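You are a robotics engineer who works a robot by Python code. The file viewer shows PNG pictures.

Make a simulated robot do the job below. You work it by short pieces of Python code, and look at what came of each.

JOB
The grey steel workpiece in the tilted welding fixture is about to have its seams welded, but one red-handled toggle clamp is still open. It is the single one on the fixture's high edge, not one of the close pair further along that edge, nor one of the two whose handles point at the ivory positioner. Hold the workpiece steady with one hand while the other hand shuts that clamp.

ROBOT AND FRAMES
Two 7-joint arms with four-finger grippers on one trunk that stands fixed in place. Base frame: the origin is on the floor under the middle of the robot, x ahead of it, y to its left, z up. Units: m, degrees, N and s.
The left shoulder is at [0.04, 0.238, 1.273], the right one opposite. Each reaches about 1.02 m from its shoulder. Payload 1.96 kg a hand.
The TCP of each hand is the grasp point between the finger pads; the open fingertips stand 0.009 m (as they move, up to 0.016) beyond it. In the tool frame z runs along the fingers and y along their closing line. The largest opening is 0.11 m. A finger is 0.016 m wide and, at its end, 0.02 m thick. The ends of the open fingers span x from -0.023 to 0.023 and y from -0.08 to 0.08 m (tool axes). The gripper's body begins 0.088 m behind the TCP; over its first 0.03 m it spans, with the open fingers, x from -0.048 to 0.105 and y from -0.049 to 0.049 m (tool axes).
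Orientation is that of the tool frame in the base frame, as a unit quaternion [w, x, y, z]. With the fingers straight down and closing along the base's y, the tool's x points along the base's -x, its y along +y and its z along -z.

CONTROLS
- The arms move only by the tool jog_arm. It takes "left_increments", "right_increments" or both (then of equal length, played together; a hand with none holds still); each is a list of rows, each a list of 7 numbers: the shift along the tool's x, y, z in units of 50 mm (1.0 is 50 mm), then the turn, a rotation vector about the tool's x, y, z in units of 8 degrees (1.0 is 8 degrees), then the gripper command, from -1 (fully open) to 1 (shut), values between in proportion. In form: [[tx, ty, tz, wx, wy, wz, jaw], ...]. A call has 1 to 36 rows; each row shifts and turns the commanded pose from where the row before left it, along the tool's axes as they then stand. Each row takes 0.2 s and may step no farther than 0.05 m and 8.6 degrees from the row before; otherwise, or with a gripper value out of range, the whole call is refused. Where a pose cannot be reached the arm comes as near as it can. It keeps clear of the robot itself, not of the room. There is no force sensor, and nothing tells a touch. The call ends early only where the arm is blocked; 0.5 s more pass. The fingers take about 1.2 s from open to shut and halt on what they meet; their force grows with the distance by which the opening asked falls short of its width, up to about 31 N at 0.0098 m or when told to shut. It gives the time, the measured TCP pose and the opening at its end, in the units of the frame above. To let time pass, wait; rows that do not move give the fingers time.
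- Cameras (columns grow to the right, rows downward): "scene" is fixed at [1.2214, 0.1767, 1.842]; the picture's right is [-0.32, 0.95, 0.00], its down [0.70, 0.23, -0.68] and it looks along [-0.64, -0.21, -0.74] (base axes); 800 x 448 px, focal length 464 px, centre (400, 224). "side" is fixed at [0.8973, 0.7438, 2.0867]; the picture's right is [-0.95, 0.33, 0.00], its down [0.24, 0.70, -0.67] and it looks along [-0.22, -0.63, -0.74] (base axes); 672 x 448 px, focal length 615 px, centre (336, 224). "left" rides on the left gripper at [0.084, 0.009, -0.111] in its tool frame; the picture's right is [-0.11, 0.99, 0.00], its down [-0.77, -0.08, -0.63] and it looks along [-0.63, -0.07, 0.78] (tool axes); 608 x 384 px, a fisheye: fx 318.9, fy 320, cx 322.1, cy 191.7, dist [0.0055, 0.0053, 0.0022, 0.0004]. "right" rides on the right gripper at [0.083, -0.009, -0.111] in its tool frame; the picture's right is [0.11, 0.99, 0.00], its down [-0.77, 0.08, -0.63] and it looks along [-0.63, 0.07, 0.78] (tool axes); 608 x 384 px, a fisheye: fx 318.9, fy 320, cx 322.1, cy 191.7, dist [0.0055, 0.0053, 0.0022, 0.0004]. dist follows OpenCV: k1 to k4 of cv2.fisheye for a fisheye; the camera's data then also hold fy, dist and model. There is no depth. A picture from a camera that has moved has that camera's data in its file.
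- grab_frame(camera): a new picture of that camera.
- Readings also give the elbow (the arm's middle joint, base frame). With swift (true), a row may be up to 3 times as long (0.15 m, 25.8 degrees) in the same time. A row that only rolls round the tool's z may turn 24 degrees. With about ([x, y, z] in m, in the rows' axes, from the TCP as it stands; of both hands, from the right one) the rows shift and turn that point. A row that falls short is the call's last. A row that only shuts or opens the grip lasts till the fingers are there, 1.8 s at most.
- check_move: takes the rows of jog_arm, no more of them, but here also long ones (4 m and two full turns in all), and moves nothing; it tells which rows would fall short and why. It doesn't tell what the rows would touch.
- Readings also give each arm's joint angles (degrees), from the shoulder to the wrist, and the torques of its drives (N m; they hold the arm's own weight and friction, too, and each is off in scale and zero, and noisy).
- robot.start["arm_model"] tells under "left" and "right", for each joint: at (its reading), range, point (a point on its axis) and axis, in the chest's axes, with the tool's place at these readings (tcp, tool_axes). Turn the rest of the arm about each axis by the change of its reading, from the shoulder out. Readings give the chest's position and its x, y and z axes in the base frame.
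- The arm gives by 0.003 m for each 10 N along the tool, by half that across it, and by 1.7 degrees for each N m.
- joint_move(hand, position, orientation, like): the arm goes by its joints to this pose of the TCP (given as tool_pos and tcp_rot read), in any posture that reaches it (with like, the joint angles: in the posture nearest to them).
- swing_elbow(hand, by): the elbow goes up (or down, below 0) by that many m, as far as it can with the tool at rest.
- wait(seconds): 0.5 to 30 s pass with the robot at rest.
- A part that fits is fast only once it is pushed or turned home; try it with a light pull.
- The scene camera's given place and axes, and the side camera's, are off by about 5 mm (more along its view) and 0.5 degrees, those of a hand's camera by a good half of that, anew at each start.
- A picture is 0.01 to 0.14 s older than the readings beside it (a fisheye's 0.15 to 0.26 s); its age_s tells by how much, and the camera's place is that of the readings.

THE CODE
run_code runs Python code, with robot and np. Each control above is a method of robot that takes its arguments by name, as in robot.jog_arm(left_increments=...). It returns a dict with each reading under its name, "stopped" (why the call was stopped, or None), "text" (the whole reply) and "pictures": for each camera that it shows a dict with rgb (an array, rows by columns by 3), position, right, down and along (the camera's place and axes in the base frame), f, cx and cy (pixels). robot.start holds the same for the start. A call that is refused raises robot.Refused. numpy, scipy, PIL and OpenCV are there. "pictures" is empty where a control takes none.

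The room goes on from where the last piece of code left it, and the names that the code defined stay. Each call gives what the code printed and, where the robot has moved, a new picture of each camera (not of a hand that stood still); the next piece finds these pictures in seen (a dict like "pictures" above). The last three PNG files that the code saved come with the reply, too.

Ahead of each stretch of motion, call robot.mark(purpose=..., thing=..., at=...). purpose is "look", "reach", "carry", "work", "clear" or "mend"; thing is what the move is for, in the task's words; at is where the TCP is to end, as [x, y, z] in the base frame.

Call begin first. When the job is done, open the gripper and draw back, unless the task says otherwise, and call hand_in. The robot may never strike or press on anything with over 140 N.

Request:
begin()

```text
The code runs in /workdir/runs/start0.
time: 0.0
left_tool_pos: [0.3337, 0.1455, 1.3763]
left_tcp_rot: [0.0, -0.03, 1.0, 0.0]
left_grip_width: 0.11
left_joint angles: [117.5, 33.6, -62.8, 121.0, -101.5, 142.4, -130.9]
left_joint torques: [19.81, -2.84, 7.12, -7.19, 0.5, 0.27, 0.07]
left_elbow: [0.3724, 0.4577, 1.4664]
right_tool_pos: [0.3509, -0.1001, 1.3894]
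right_tcp_rot: [0.0, -0.029, 1.0, 0.0]
right_grip_width: 0.11
right_joint angles: [126.3, 29.9, -74.9, 115.2, -92.7, 129.5, -134.9]
right_joint torques: [21.39, -2.83, 6.95, -7.3, 0.32, -0.26, -0.02]
right_elbow: [0.357, -0.4311, 1.5181]
chest position: [-0.0002, 0.0007, 1.2723]
chest axes: [[1.0, 0.0, 0.0], [0.0, 1.0, 0.0], [0.0, 0.0, 1.0]]
at 0 s; pictures: scene, right, left, side
```

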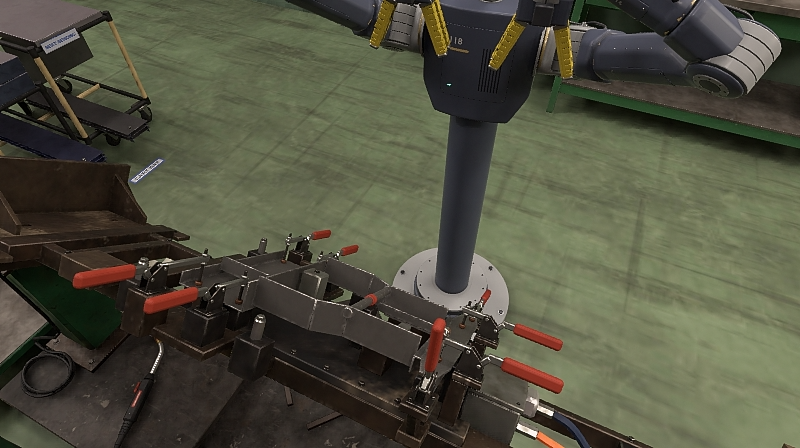

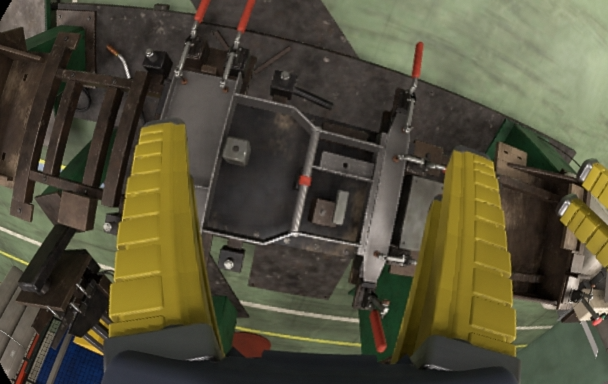

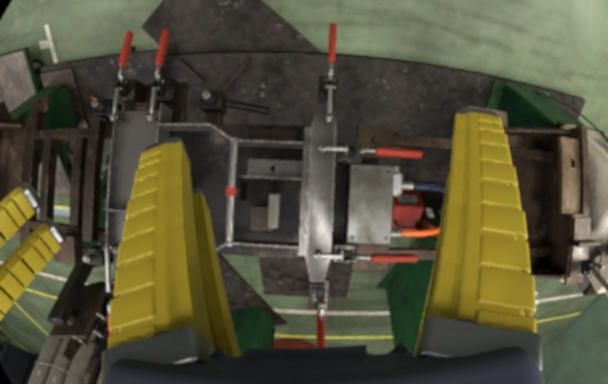

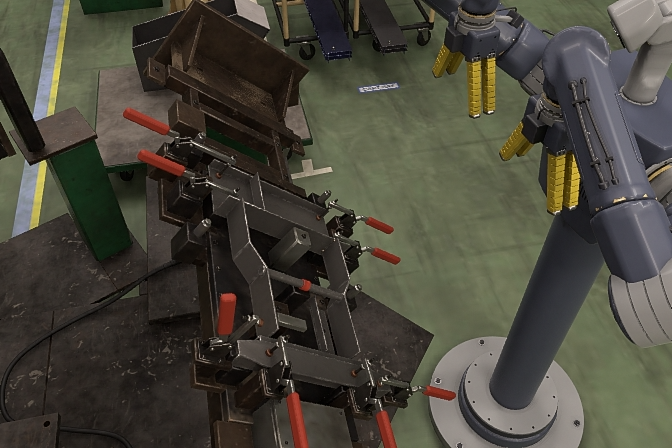

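```python
import cv2, numpy as np
from PIL import Image
S=robot.start
print(S.keys())
for k,v in S['pictures'].items():
    print(k,{a:(b if a!='rgb' else b.shape) for a,b in v.items()})
print(S['arm_model'])
def crop(p,x0,y0,x1,y1,s,name,grid=True):
    im=p['rgb'][y0:y1,x0:x1]
    im=cv2.resize(im,None,fx=s,fy=s,interpolation=cv2.INTER_CUBIC)
    im=np.clip((im/255.)**0.7*255,0,255).astype(np.uint8)
    if grid:
        for x in range((x0+9)//10*10,x1,10):
            X=int((x-x0+0.5)*s)
            cv2.line(im,(X,0),(X,6),(255,255,0),1)
            if x%20==0: cv2.putText(im,str(x),(X-12,18),0,0.4,(255,255,0),1)
        for y in range((y0+9)//10*10,y1,10):
            Y=int((y-y0+0.5)*s)
            cv2.line(im,(0,Y),(6,Y),(255,255,0),1)
            if y%20==0: cv2.putText(im,str(y),(8,Y+4),0,0.4,(255,255,0),1)
    Image.fromarray(im).save(name)
P0=S['pictures']
crop(P0['scene'],330,260,590,448,5,'a.png')
crop(P0['side'],170,250,470,448,4,'b.png')
crop(P0['scene'],60,210,400,400,4,'c.png')
```

```text
dict_keys(['stopped', 'text', 'time', 'left_tool_pos', 'left_tcp_rot', 'left_grip_width', 'left_joint angles', 'left_joint torques', 'left_elbow', 'right_tool_pos', 'right_tcp_rot', 'right_grip_width', 'right_joint angles', 'right_joint torques', 'right_elbow', 'chest position', 'chest axes', 'pictures', 'arm_model'])
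scene {'position': array([1.2214, 0.1767, 1.842 ]), 'right': array([-0.3185,  0.9479,  0.    ]), 'down': array([ 0.6994,  0.235 , -0.675 ]), 'along': array([-0.6399, -0.215 , -0.7378]), 'f': 463.8, 'cx': 400.0, 'cy': 224.0, 'age_s': 0.067, 'rgb': (448, 800, 3)}
right {'position': array([ 0.2696, -0.1146,  1.5015]), 'right': array([-1.627e-01,  9.866e-01,  7.000e-04]), 'down': array([0.7665, 0.126 , 0.6298]), 'along': array([ 0.6213,  0.103 , -0.7767]), 'f': 318.9, 'cx': 322.1, 'cy': 191.7, 'fy': 320.0, 'dist': array([0.0055, 0.0053, 0.0022, 0.0004]), 'model': 'fisheye', 'age_s': 0.213, 'rgb': (384, 608, 3)}
left {'position': array([0.2501, 0.1495, 1.4867]), 'right': array([ 0.0481,  0.9989, -0.0018]), 'down': array([ 0.7765, -0.0363,  0.6292]), 'along': array([ 0.6284, -0.0317, -0.7772]), 'f': 318.9, 'cx': 322.1, 'cy': 191.7, 'fy': 320.0, 'dist': array([0.0055, 0.0053, 0.0022, 0.0004]), 'model': 'fisheye', 'age_s': 0.2, 'rgb': (384, 608, 3)}
side {'position': array([0.8973, 0.7438, 2.0867]), 'right': array([-0.9453,  0.3263,  0.    ]), 'down': array([ 0.2421,  0.7011, -0.6707]), 'along': array([-0.2189, -0.634 , -0.7417]), 'f': 615.4, 'cx': 336.0, 'cy': 224.0, 'age_s': 0.079, 'rgb': (448, 672, 3)}
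{'left': {'at': [117.5, 33.61, -62.81, 120.97, -101.48, 142.41, -130.93], 'range': [[-66.0, 170.0], [-23.0, 147.0], [-147.0, 147.0], [2.0, 144.0], [-164.0, 164.0], [-164.0, 164.0], [-172.0, 172.0]], 'point': [[0.04, 0.1611, 0.0], [0.04, 0.2383, 0.0], [0.1381, 0.3118, 0.0511], [0.3744, 0.4588, 0.1911], [0.3787, 0.3607, 0.2506], [0.3351, 0.1459, 0.3311], [0.3351, 0.1458, 0.2761]], 'axis': [[0.0, -1.0, 0.0], [-0.4617, 0.0, 0.887], [-0.7387, -0.5536, -0.3845], [0.6351, -0.3805, -0.6722], [0.1865, 0.92, -0.3446], [0.62, 0.6051, 0.4995], [0.0005, 0.0006, 1.0]], 'slides': [False, False, False, False, False, False, False], 'tcp': [0.335, 0.1457, 0.1033], 'tool_axes': [[-0.9983, -0.0588, 0.0005], [-0.0588, 0.9983, -0.0006], [-0.0005, -0.0006, -1.0]]}, 'right': {'at': [126.34, 29.92, -74.95, 115.23, -92.7, 129.48, -134.87], 'range': [[-66.0, 170.0], [-23.0, 147.0], [-147.0, 147.0], [2.0, 144.0], [-164.0, 164.0], [-164.0, 164.0], [-172.0, 172.0]], 'point': [[0.04, -0.1611, 0.0], [0.04, -0.2383, 0.0], [0.1327, -0.3045, 0.0682], [0.3567, -0.4313, 0.2436], [0.3715, -0.3279, 0.2911], [0.3514, -0.1014, 0.3445], [0.3514, -0.1013, 0.2895]], 'axis': [[0.0, -1.0, 0.0], [0.5925, 0.0, -0.8055], [0.6982, -0.4988, 0.5136], [-0.6766, -0.2251, 0.7011], [-0.0858, 0.9697, 0.2285], [-0.6479, 0.5759, -0.4986], [-0.0008, 0.0019, -1.0]], 'slides': [False, False, False, False, False, False, False], 'tcp': [0.3512, -0.1009, 0.1166], 'tool_axes': [[-0.9984, -0.0569, 0.0007], [-0.0569, 0.9984, 0.002], [-0.0008, 0.0019, -1.0]]}}
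at 0 s; pictures: a.png, b.png, c.png
```

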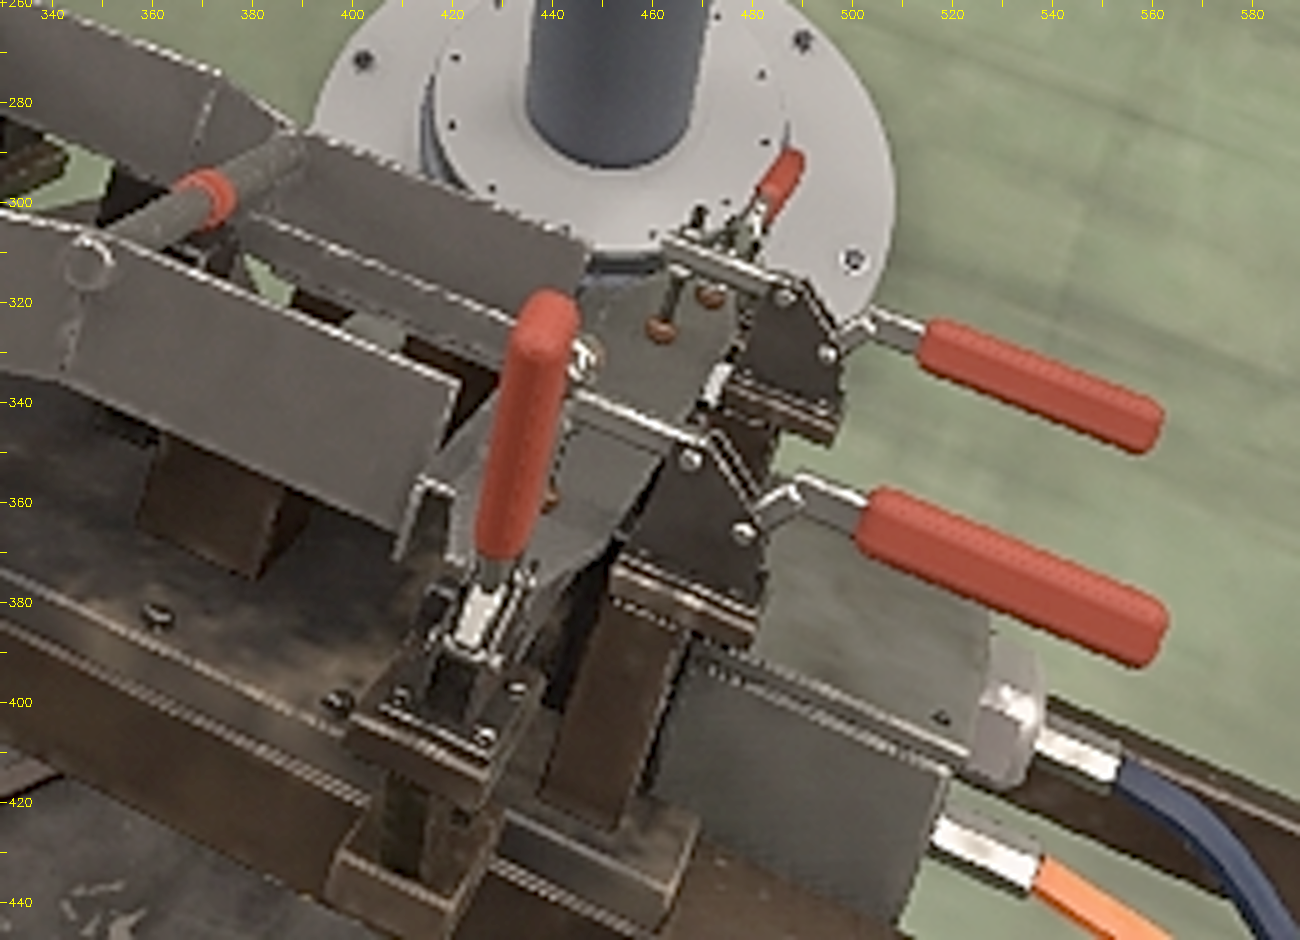

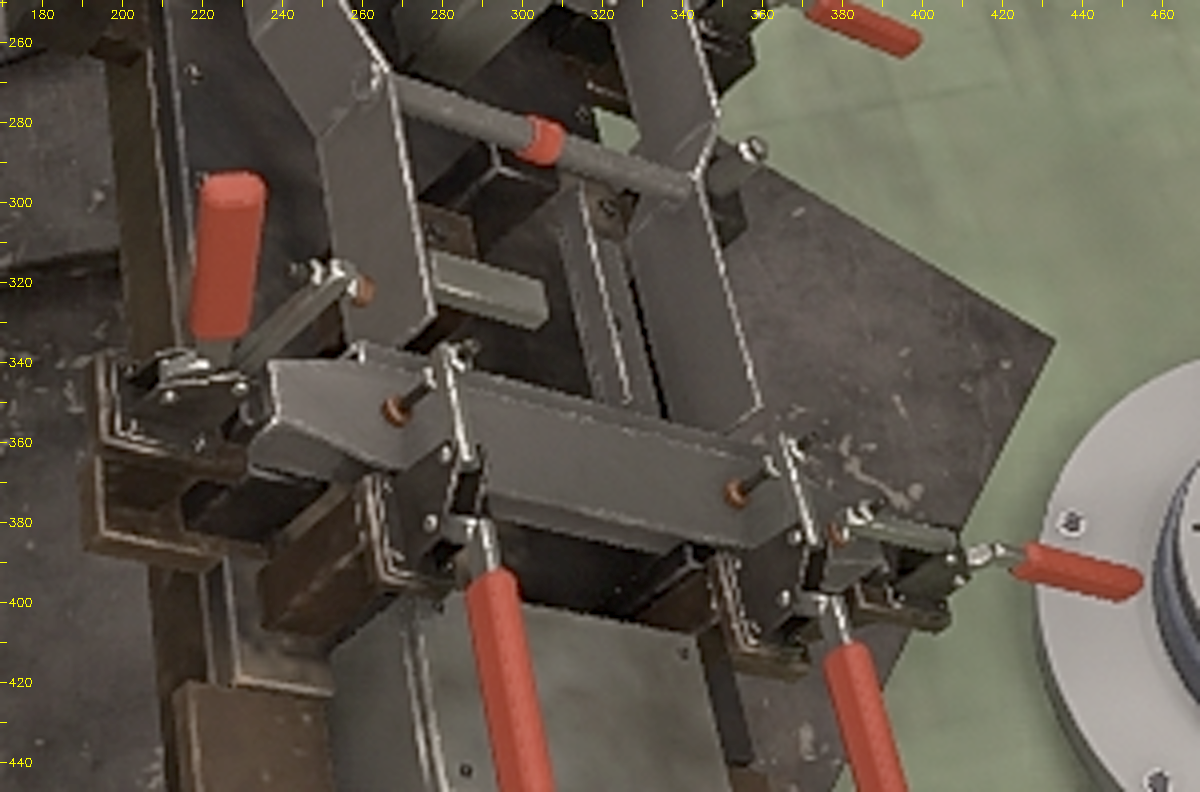

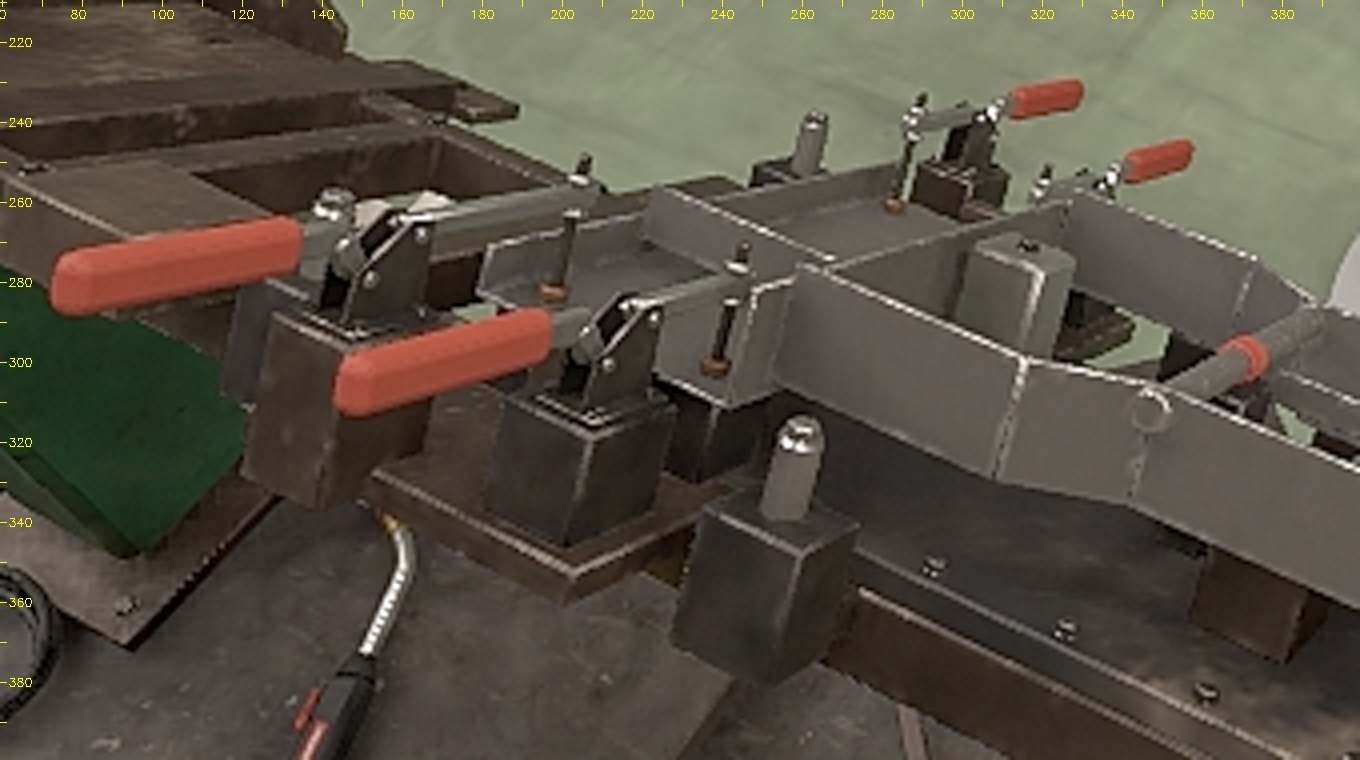

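```python
crop(P0['left'],200,10,440,200,5,'a.png')
crop(P0['right'],270,20,470,260,5,'b.png')
crop(P0['side'],180,280,300,400,9,'c.png')
```

```text
at 0 s; pictures: a.png, b.png, c.png
```

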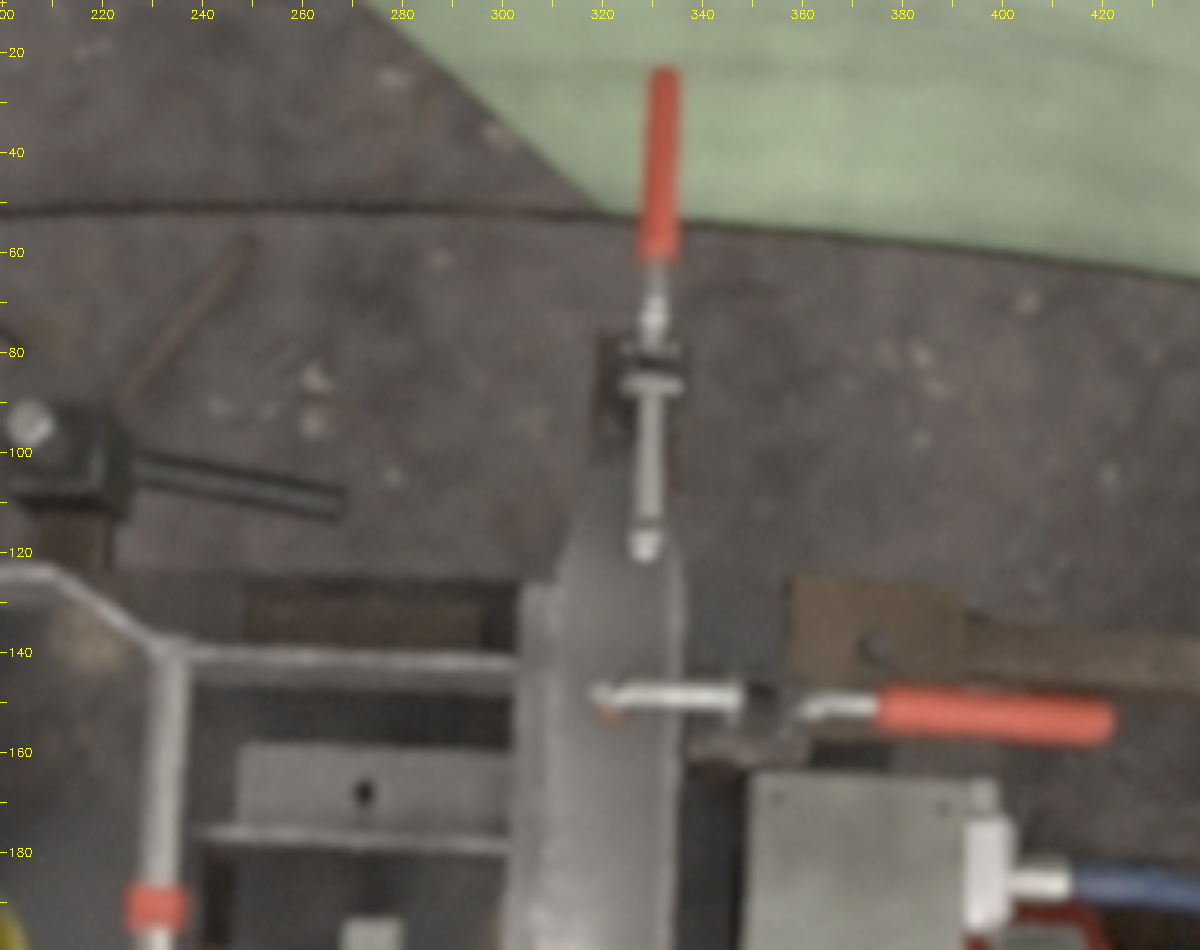

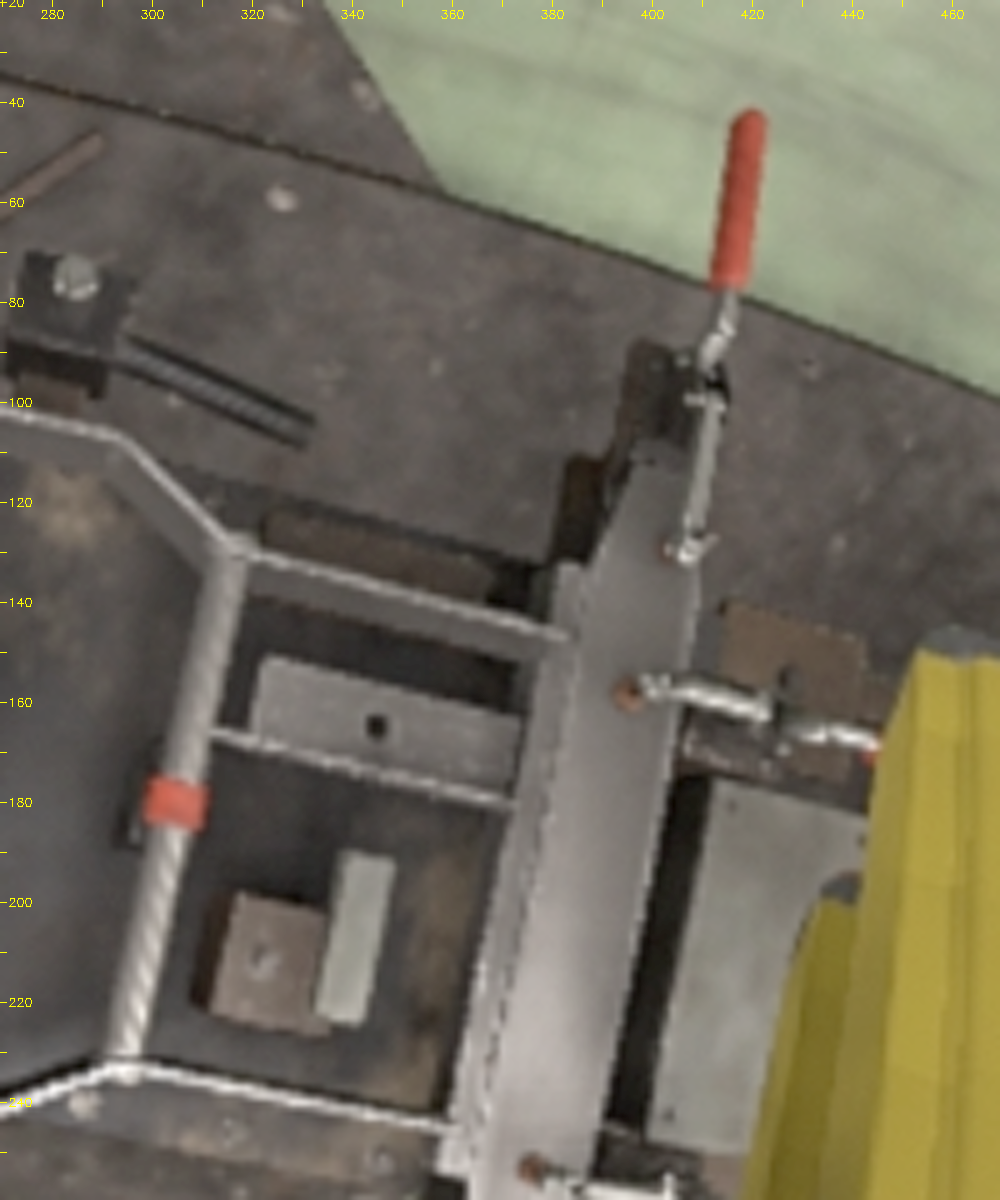

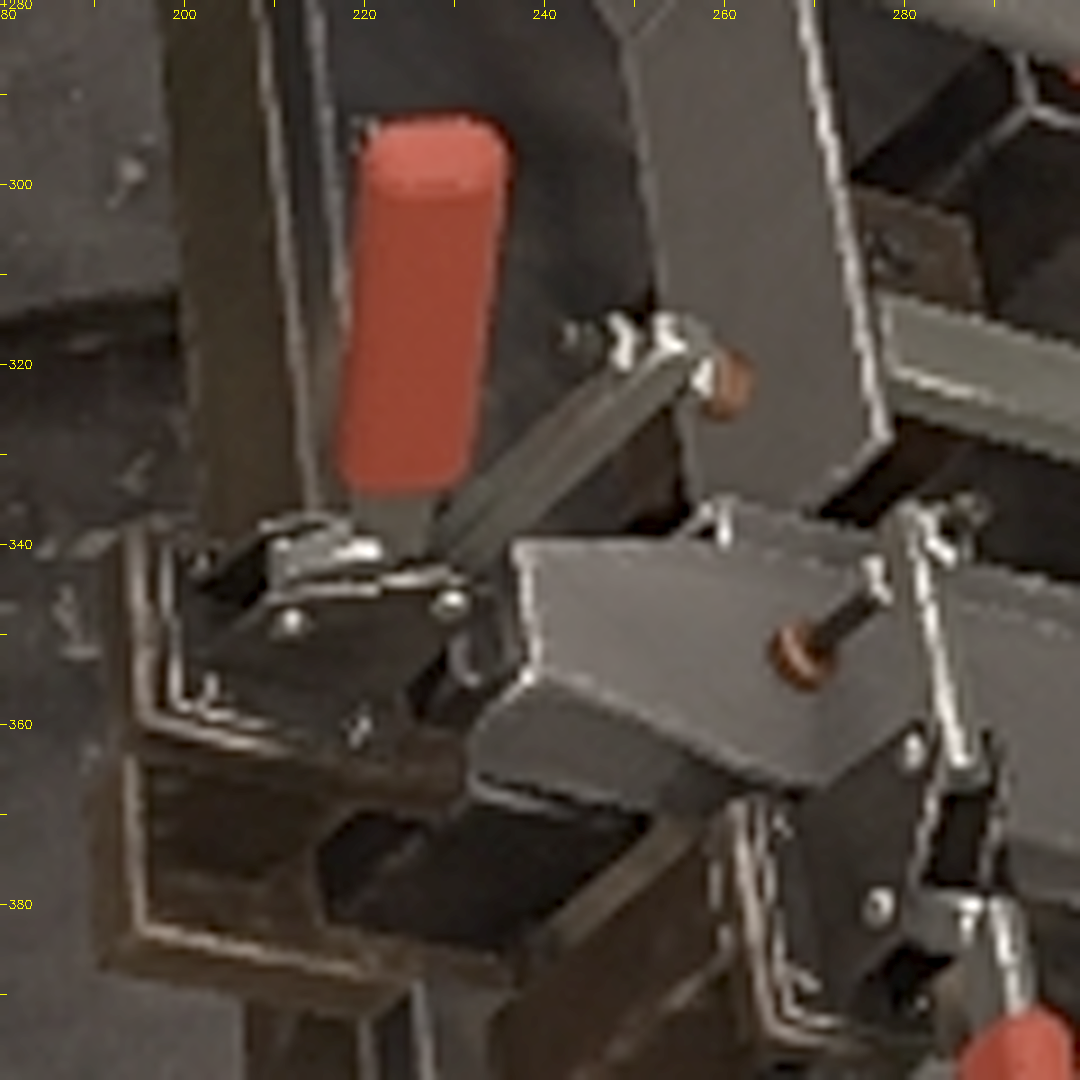

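```python
from scipy.spatial.transform import Rotation as R
from scipy.optimize import least_squares
np.set_printoptions(precision=4,suppress=True,linewidth=150)
def camR(p): 
    M=np.array([p['right'],p['down'],p['along']]).T
    u,s,vt=np.linalg.svd(M); return u@vt
def proj(p,X,d=None):
    X=np.atleast_2d(X).astype(float)
    Rm=camR(p); c=np.array(p['position'],float)
    if d is not None:
        Rm=Rm@R.from_rotvec(d[3:]).as_matrix(); c=c+d[:3]
    Y=(X-c)@Rm
    if p.get('model')=='fisheye':
        r=np.hypot(Y[:,0],Y[:,1]); th=np.arctan2(r,Y[:,2]); k=p['dist']
        td=th*(1+k[0]*th**2+k[1]*th**4+k[2]*th**6+k[3]*th**8)
        s=td/np.maximum(r,1e-9)
        return np.c_[p['cx']+p['f']*Y[:,0]*s,p['cy']+p['fy']*Y[:,1]*s]
    return np.c_[p['cx']+p['f']*Y[:,0]/Y[:,2],p['cy']+p['f']*Y[:,1]/Y[:,2]]
def tri(obs,D=None):
    f=lambda X: np.concatenate([proj(p,X,None if D is None else D[i])[0]-np.array(uv) for i,(p,uv) in enumerate(obs)])
    r=least_squares(f,[0.6,0,1.0]); return r.x,r.fun
def u(x0,y0,s): return lambda X,Y:(x0+X/s-0.5,y0+Y/s-0.5)
sc=u(330,260,5); sd=u(170,250,4); sc2=u(60,210,4); lf=u(200,10,5); rt=u(270,20,5); sd9=u(180,280,9)
OB={
'tip':dict(scene=sc(548,322),side=sd9(435,157),left=lf(665,72),right=rt(750,117)),
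'hbot':dict(scene=sc(500,545),side=sd9(405,470),left=lf(658,260),right=rt(730,285)),
'ring':dict(scene=sc(205,198),side=sd(543,140),left=lf(157,908),right=rt(176,803)),
'padA':dict(scene=sc(545,500),side=sd9(803,655),right=rt(628,693),left=lf(612,712)),
'padB':dict(scene=sc(661,330),side=sd(737,492),right=rt(531,1168)),
'pivA1':dict(side=sd9(913,748)),
'tipA':dict(scene=sc(1155,635),left=lf(1112,722)),
'rootA':dict(scene=sc(870,517),side=sd(490,578),left=lf(880,706)),
'rootB':dict(scene=sc(927,340),side=sd(845,648)),
'tipC':dict(scene=sc(795,158),side=sd(1138,585)),
'tubeFar':dict(scene=sc(88,262),side=sd(368,80),left=lf(172,645),right=rt(232,540)),
'tubeNear':dict(scene=sc(295,150),side=sd(695,187),right=rt(125,1070)),
'cornerFar':dict(scene=sc(460,383),side=sd9(886,438),right=rt(570,637)),
'cornerNear':dict(scene=sc(590,243),side=sd(760,406),right=rt(455,1130)),
'openpad':dict(side=sd9(727,385),right=rt(668,550)),
'pin':dict(scene=sc2(802,435),left=lf(30,422),right=rt(76,276)),
}
for k,o in OB.items():
    if len(o)>1:
        X,r=tri([(P0[c],uv) for c,uv in o.items()]); print(k,X,r.round(1))
```

```text
tip [0.5605 0.0257 0.6486] [-15.7   7.  140.6  73.4 -49.1  65.8 -65.1  42.6]
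hbot [0.6642 0.0429 0.6094] [-11.4   2.7 108.3  63.6 -37.1  55.1 -63.8  36.7]
ring [ 0.6856 -0.0799  0.9415] [-2.2  0.4  0.9 -0.  -0.   2.1  2.  -1.9]
padA [0.7282 0.0903 0.8195] [ -6.5   3.   43.7  26.9 -24.9  13.8 -13.3  21.7]
padB [0.7246 0.148  1.0204] [  3.6  -1.6 -33.7 -18.1  30.3 -25.5]
tipA [0.6854 0.3845 0.8084] [ 0.3 -0.  -0.3 -0. ]
rootA [0.7253 0.2091 0.8659] [-18.6   4.9  38.3  23.1 -19.3  31.3]
rootB [0.6324 0.252  0.9129] [-0.1 -0.3 -0.1  0.2]
tipC [0.3959 0.1775 0.689 ] [ 0.2  0.6  0.2 -0.4]
tubeFar [ 0.6776 -0.1384  0.8052] [  3.6   8.5  42.8  28.7 -12.9  20.2 -29.7  12.8]
tubeNear [ 0.6907 -0.036   1.0302] [ -3.9  -5.7 -34.8 -20.2  32.  -23.8]
cornerFar [0.7067 0.041  0.8677] [ -6.3   2.3  36.3  19.1 -28.   26.6]
cornerNear [0.701  0.1068 1.0282] [  1.1  -1.5 -34.7 -19.2  31.9 -25. ]
openpad [0.7148 0.0352 0.8394] [ 50.2  30.4 -51.5  39.7]
pin [ 0.6218 -0.318   0.5167] [ 52.2  19.2 -14.1   8.4 -42.7   0.2]
at 0 s; pictures: none, as the robot has not moved
```

```python
crop(P0['left'],210,210,440,360,6,'a.png')
crop(P0['right'],270,210,440,370,7,'b.png')
crop(P0['scene'],390,305,490,425,9,'c.png')
```

```text
at 0 s; pictures: a.png, b.png, c.png
```

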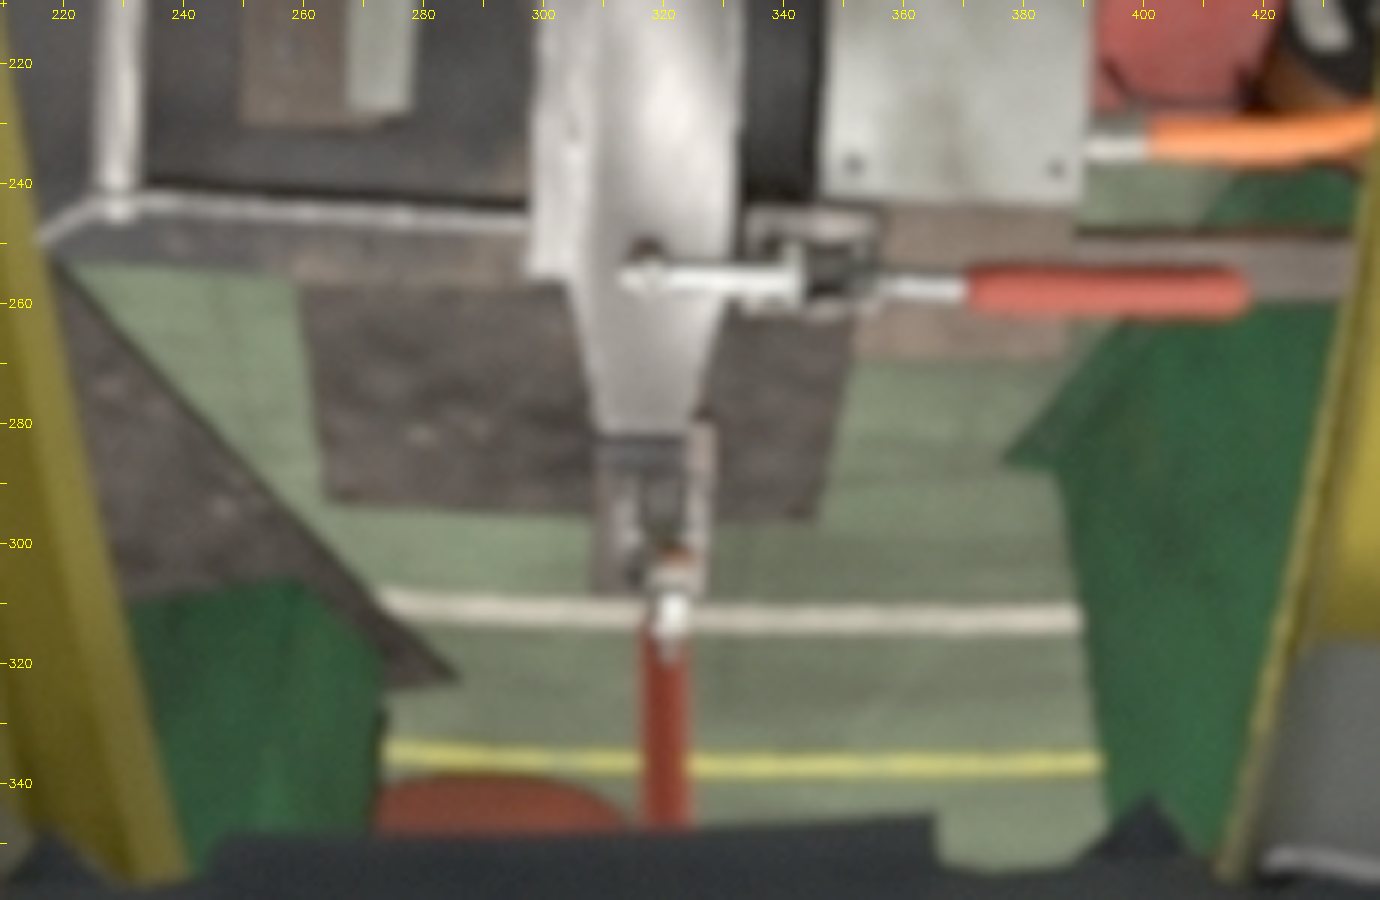

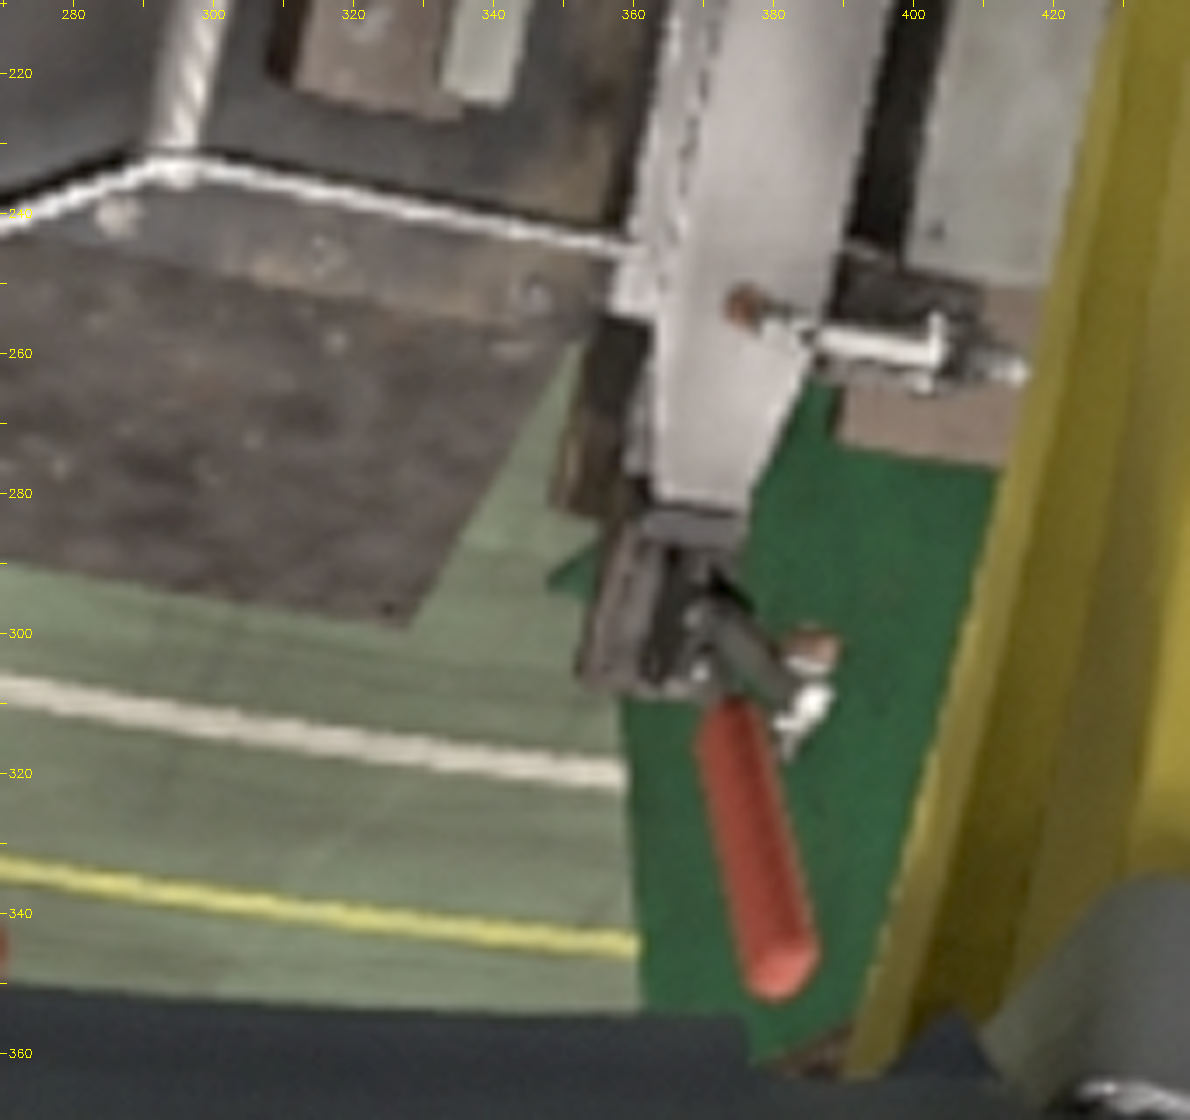

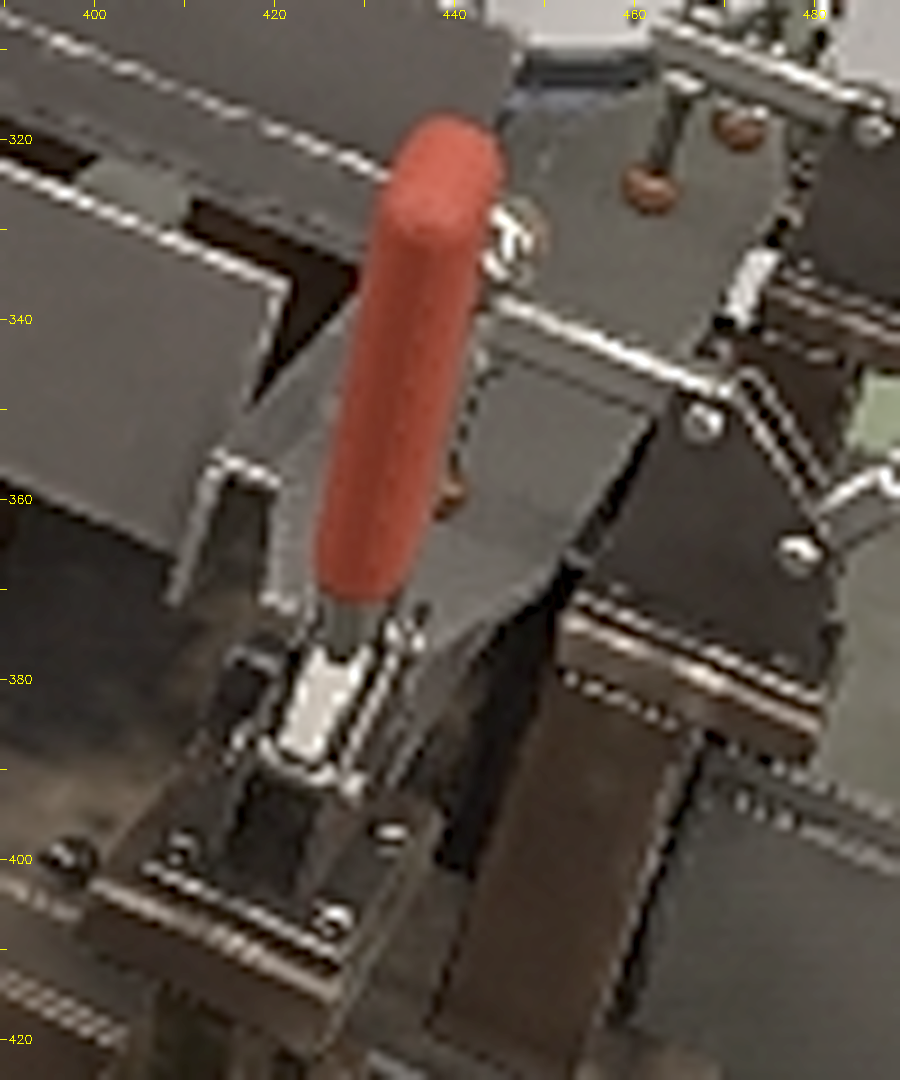

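```python
lf2=u(210,210,6); rt2=u(270,210,7); sc9=u(390,305,9)
OB={
'tip':dict(scene=sc9(442,178),side=sd9(435,157),right=rt2(782,965)),
'hbot':dict(scene=sc9(360,570),side=sd9(405,470),right=rt2(728,722)),
'ring':dict(scene=sc(205,198),side=sd(543,140),left=lf(157,908),right=rt(176,803)),
'padA':dict(scene=sc9(440,493),side=sd9(803,655),right=rt2(745,303),left=lf2(648,255)),
'padB':dict(scene=sc(661,330),side=sd(737,492),right=rt(628,693),left=lf(612,712)),
'pivA1':dict(scene=sc9(703,422),side=None),
'tipA':dict(scene=sc(1155,635),left=lf2(1247,292)),
'tipB':dict(scene=sc(1153,427),left=lf(1112,722)),
'rootA':dict(scene=sc(870,517),side=sd(490,578),left=lf2(968,288)),
'rootB':dict(scene=sc(927,340),side=sd(845,648),left=lf(880,706)),
'tipC':dict(scene=sc(795,158),side=sd(1138,585),left=lf(665,70),right=rt(750,113)),
'rootC':dict(side=sd(1022,560),left=lf(658,260),right=rt(730,287)),
'tubeFar':dict(scene=sc(88,262),side=sd(368,80),left=lf2(118,212),right=rt2(176,178)),
'cornerFar':dict(scene=sc(460,383),side=sd9(886,438)),
'cornerNear':dict(scene=sc(590,243),side=sd(760,406),right=rt(570,637)),
'openpad':dict(side=sd9(727,385),right=rt2(812,645),left=lf2(672,560)),
'pin':dict(scene=sc2(802,435),side=(206.5,222.5)),
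'pivH':dict(scene=sc9(350,788),side=sd9(292,622)),
'pivArm':dict(scene=sc9(413,635),side=sd9(451,601)),
'pivHm':dict(scene=sc9(237,742),right=rt2(700,672)),
'plateC':dict(scene=sc9(335,990),side=sd9(140,722)),
'plateC2':dict(scene=sc9(90,885),side=sd9(128,535)),
'wpTipL':dict(side=sd9(530,675),right=rt2(750,507),left=lf2(688,432)),
'wpTipR':dict(side=sd9(520,545),right=rt2(652,500),left=lf2(595,432)),
'tipD':dict(scene=sc2(1078,92),side=(392.5,230)),
'tipE':dict(scene=sc2(1188,153),side=sd(917,43)),
}
OB={k:{c:v for c,v in o.items() if v is not None} for k,o in OB.items()}
OB={k:o for k,o in OB.items() if len(o)>1}
X0={}
for k,o in OB.items():
    X,r=tri([(P0[c],uv) for c,uv in o.items()]); X0[k]=X; print(k,X,r.round(1))
cams=['scene','side','left','right']
def ba(OB,X0,Pd,cams,sig):
    ks=list(OB)
    def f(z):
        D={c:z[6*i:6*i+6] for i,c in enumerate(cams)}; Xs=z[6*len(cams):].reshape(-1,3)
        r=[]
        for k,X in zip(ks,Xs):
            for c,uv in OB[k].items(): r+=list((proj(Pd[c],X,D[c])[0]-uv)/0.7)
        for c in cams: r+=list(D[c][:3]/(0.005*sig[c]))+list(D[c][3:]/np.radians(0.4*sig[c]))
        return np.array(r)
    z=least_squares(f,np.r_[np.zeros(6*len(cams)),np.concatenate([X0[k] for k in ks])],loss='soft_l1').x
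    D={c:z[6*i:6*i+6] for i,c in enumerate(cams)}; Xs=dict(zip(ks,z[6*len(cams):].reshape(-1,3)))
    return D,Xs
D,XS=ba(OB,X0,P0,cams,dict(scene=1,side=1,left=.6,right=.6))
for c in cams: print(c,D[c][:3],np.degrees(D[c][3:]))
for k in XS: print(k,XS[k],np.concatenate([proj(P0[c],XS[k],D[c])[0]-uv for c,uv in OB[k].items()]).round(1))
```

```text
tip [0.8712 0.1154 1.2376] [-2.3  0.6  0.8  0.   2.8  0.6]
hbot [0.8922 0.1136 1.1376] [-1.4 -0.2 -0.4  0.1  2.3 -0.3]
ring [ 0.6856 -0.0799  0.9415] [-2.2  0.4  0.9 -0.  -0.   2.1  2.  -1.9]
padA [0.8155 0.111  1.0156] [-3.2  0.4  1.7  1.   2.4 -1.5  0.1  2.7]
padB [0.6415 0.1298 0.8657] [-2.6  0.6  1.1  0.3  1.9 -1.7  0.3  2.2]
tipA [0.8086 0.3365 1.0457] [ 0.1 -0.  -0.1 -0. ]
tipB [0.6317 0.3567 0.8922] [-0.2  0.   0.2  0. ]
rootA [0.7998 0.2294 1.0488] [-2.2  0.2  2.3  1.8  0.1  2.1]
rootB [0.6239 0.2484 0.8947] [-2.5  0.2  2.6  1.3  0.1  1.9]
tipC [0.3866 0.1698 0.6691] [-2.6  1.2  1.1 -0.6  1.   2.7  1.9 -2.6]
rootC [0.4697 0.1595 0.7321] [ 0.5  0.2  0.1  2.7  0.1 -2.5]
tubeFar [ 0.7777 -0.0894  1.0225] [-1.5  0.5  1.7  0.6 -0.2  2.4  0.8 -1.4]
cornerFar [0.7886 0.0749 1.0391] [-0. -0. -0.  0.]
cornerNear [0.6142 0.0891 0.8791] [-1.7  0.8  0.7 -0.4  1.5  0.1]
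openpad [0.8271 0.1181 1.1423] [-0.5  0.   1.2 -2.2 -0.8  1.9]
pin [ 0.8689 -0.2213  1.0733] [ 0.1  0.2  0.1 -0.2]
pivH [0.9199 0.1235 1.1116] [ 0.1  0.2  0.2 -0.3]
pivArm [0.8881 0.1267 1.1086] [ 0.2  0.6  0.4 -0.6]
pivHm [0.9151 0.1032 1.1063] [ 1.3 -0.  -1.9  0.1]
plateC [0.9526 0.1309 1.1043] [ 0.2  0.6  0.4 -0.6]
plateC2 [0.9473 0.0842 1.0999] [ 0.2  0.7  0.4 -0.7]
wpTipL [0.8762 0.1204 1.0563] [ 0.6  1.1  0.2 -1.7 -1.3  2.6]
wpTipR [0.8724 0.0859 1.0566] [-0.4 -0.1  1.  -2.4 -0.5  2.1]
tipD [ 0.3312 -0.3713  0.6885] [-0.1 -0.3 -0.1  0.3]
tipE [ 0.3553 -0.2639  0.6784] [-0.1 -0.3 -0.1  0.3]
scene [ 0.002  -0.0005  0.0004] [-0.0631 -0.3572 -0.228 ]
side [-0.0019 -0.0001 -0.0004] [-0.0307 -0.0085 -0.1461]
left [ 0.0032 -0.0004 -0.0001] [-0.1817 -0.1042  0.2431]
right [-0.0033  0.0006  0.0001] [ 0.2669  0.0525 -0.0665]
tip [0.8701 0.113  1.2324] [-0.7  0.1  0.3  0.2  0.5  0.3]
hbot [0.8917 0.1112 1.132 ] [ 0.1 -0.7 -1.2  0.2  0.1 -0.4]
ring [ 0.6863 -0.082   0.9383] [ 0.1 -0.1 -0.4 -0.1 -0.1 -0.2  0.3 -0. ]
padA [0.816  0.1088 1.0131] [-1.6 -0.2  0.2  0.5  0.4  0.1  0.   0.1]
padB [0.6413 0.1282 0.8638] [-0.4 -0.  -0.1 -0.   0.3  0.3  0.1 -0.5]
tipA [0.8124 0.3319 1.0487] [ 0.5 -0.  -0.9 -0. ]
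tipB [0.6361 0.3517 0.896 ] [ 0.8 -0.  -1.  -0. ]
rootA [0.8008 0.2272 1.0485] [-0.7 -0.4  0.1  0.8  0.2  0.3]
rootB [0.6255 0.2464 0.8958] [-0.4 -0.2  0.3  0.4 -0.1  0.3]
tipC [0.386  0.1683 0.6672] [-0.2  0.7 -0.1 -0.7  0.3  0.1  0.5 -0.4]
rootC [0.4684 0.1598 0.7337] [ 0.  -0.1  0.4  0.  -0.3 -0.1]
tubeFar [ 0.7788 -0.0919  1.0193] [ 0.5  0.1  0.2  0.4 -0.2  0.2 -1.1  0.2]
cornerFar [0.7856 0.0682 1.0261] [-0.1 -0.1 -0.1  0.1]
cornerNear [0.6114 0.0867 0.8724] [ 0.4  0.3  0.4 -0.2 -0.5  0.2]
openpad [0.825  0.1182 1.1427] [-0.6 -0.7  0.4 -0.3  0.3 -0.3]
pin [ 0.8672 -0.2344  1.0569] [ 0.   0.1  0.  -0.1]
pivH [0.9186 0.1187 1.1005] [-0. -0. -0.  0.]
pivArm [0.8864 0.1216 1.0975] [ 0.1  0.4  0.2 -0.4]
pivHm [0.9164 0.0977 1.0995] [ 0.6  0.  -5.4  0. ]
plateC [0.9517 0.1263 1.0933] [ 0.1  0.3  0.2 -0.3]
plateC2 [0.9465 0.0787 1.0882] [ 0.1  0.3  0.2 -0.4]
wpTipL [0.8741 0.1206 1.0564] [ 0.5  0.5 -0.4  0.1 -0.2  0.3]
wpTipR [0.8703 0.0861 1.0568] [-0.5 -0.7  0.3 -0.6  0.4 -0.1]
tipD [ 0.3186 -0.3926  0.6611] [-0.1 -0.2 -0.1  0.2]
tipE [ 0.3435 -0.282   0.6521] [-0.1 -0.2 -0.1  0.2]
at 0 s; pictures: none, as the robot has not moved
```

```python
def unit(v): return np.array(v,float)/np.linalg.norm(v)
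eu=unit((XS['padA']-XS['padB'])+(XS['rootA']-XS['rootB'])+(XS['tipA']-XS['tipB'])+(XS['cornerFar']-XS['cornerNear']))
print(eu,np.degrees(np.arcsin(eu[2])),np.degrees(np.arctan2(eu[1],eu[0])))
yaw=np.arctan2(eu[1],eu[0]); el=np.array([-np.sin(yaw),np.cos(yaw),0]); en=np.cross(eu,el)
F=np.array([eu,el,en]).T
O=XS['ring'].copy()
toF=lambda X:(np.array(X)-O)@F
toB=lambda x:O+np.array(x)@F.T
for k in XS: print(k,toF(XS[k]))
def onplane(c,uv,ax,val,Pd=P0,DD=D):
    idx=[i for i in range(3) if i!=ax]
    def mk(z):
        x=np.zeros(3);x[ax]=val;x[idx]=z;return x
    r=least_squares(lambda z:proj(Pd[c],toB(mk(z)),DD.get(c))[0]-uv,[0,0]);return mk(r.x)
uA=toF(XS['rootA'])[0]
for nm,uv in dict(pivH=sc9(800,555),pivArm=sc9(703,422)).items(): print('A',nm,onplane('scene',uv,0,uA+0.011))
for nm,uv in dict(pivH=sd9(880,905),pivArm=sd9(913,748)).items(): print('A side',nm,onplane('side',uv,0,uA+0.011))
for nm,uv in dict(a=sc(862,490),b=sc(860,548),c=sc(1165,600),d=sc(1150,668)).items(): print('A',nm,onplane('scene',uv,0,uA))
for nm,uv in dict(pivH=sd(958,581),root=sd(1018,560),tip=sd(1143,585)).items(): print('C',nm,onplane('side',uv,1,toF(XS['tipC'])[1]+(0.011 if nm=='pivH' else 0)))
lO=toF(XS['tip'])[1]
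for nm,uv in dict(pivH=sd9(292,622),pivArm=sd9(451,601)).items(): print('open',nm,onplane('side',uv,1,lO+0.011))
for nm,uv in dict(a=sd9(337,480),b=sd9(472,480),c=sd9(360,160),d=sd9(512,160)).items(): print('open',nm,onplane('side',uv,1,lO))
crop(P0['scene'],440,295,580,400,8,'a.png')
crop(P0['side'],190,180,410,340,6,'b.png')
crop(P0['scene'],280,240,460,380,7,'c.png')
```

```text
[ 0.7524 -0.0827  0.6534] 40.80162360272202 -6.274381306240141
tip [0.3143 0.2139 0.1172]
hbot [0.2651 0.2145 0.027 ]
ring [0. 0. 0.]
padA [ 0.1306  0.2038 -0.014 ]
padB [-0.1     0.2041 -0.0122]
tipA [0.1327 0.4252 0.0312]
tipB [-0.1013  0.4256  0.0315]
rootA [0.1326 0.3198 0.0311]
rootB [-0.1007  0.3198  0.0308]
tipC [-0.4239  0.216   0.0077]
rootC [-0.3177  0.2165  0.0038]
tubeFar [0.1233 0.0002 0.0005]
cornerFar [0.1196 0.1602 0.0127]
cornerNear [-0.1134  0.1595  0.0108]
openpad [0.2213 0.2141 0.0789]
pin [ 0.2262 -0.1317 -0.0386]
pivH [ 0.2642  0.2248 -0.0138]
pivArm [0.2377 0.2243 0.0051]
pivHm [ 0.2635  0.2037 -0.0146]
plateC [ 0.2837  0.2361 -0.0402]
plateC2 [ 0.2804  0.1882 -0.044 ]
wpTipL [ 0.2017  0.2219 -0.0181]
wpTipR [ 0.2019  0.1872 -0.0178]
tipD [-0.4322 -0.3489  0.0068]
tipE [-0.4284 -0.2363 -0.0083]
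A pivH [0.1436 0.2815 0.0108]
A pivArm [0.1436 0.2549 0.0292]
A side pivH [0.1436 0.2806 0.0109]
A side pivArm [0.1436 0.2542 0.0295]
A a [0.1326 0.3154 0.0393]
A b [0.1326 0.3214 0.0184]
A c [0.1326 0.4235 0.0441]
A d [0.1326 0.4267 0.0188]
C pivH [-0.2763  0.227  -0.0159]
C root [-0.3164  0.216   0.0018]
C tip [-0.431   0.216   0.0063]
open pivH [ 0.2643  0.2249 -0.0135]
open pivArm [0.238  0.2249 0.0047]
open a [0.2737 0.2139 0.0196]
open b [0.2482 0.2139 0.0297]
open c [0.3274 0.2139 0.1109]
open d [0.3012 0.2139 0.1224]
at 0 s; pictures: a.png, b.png, c.png
```

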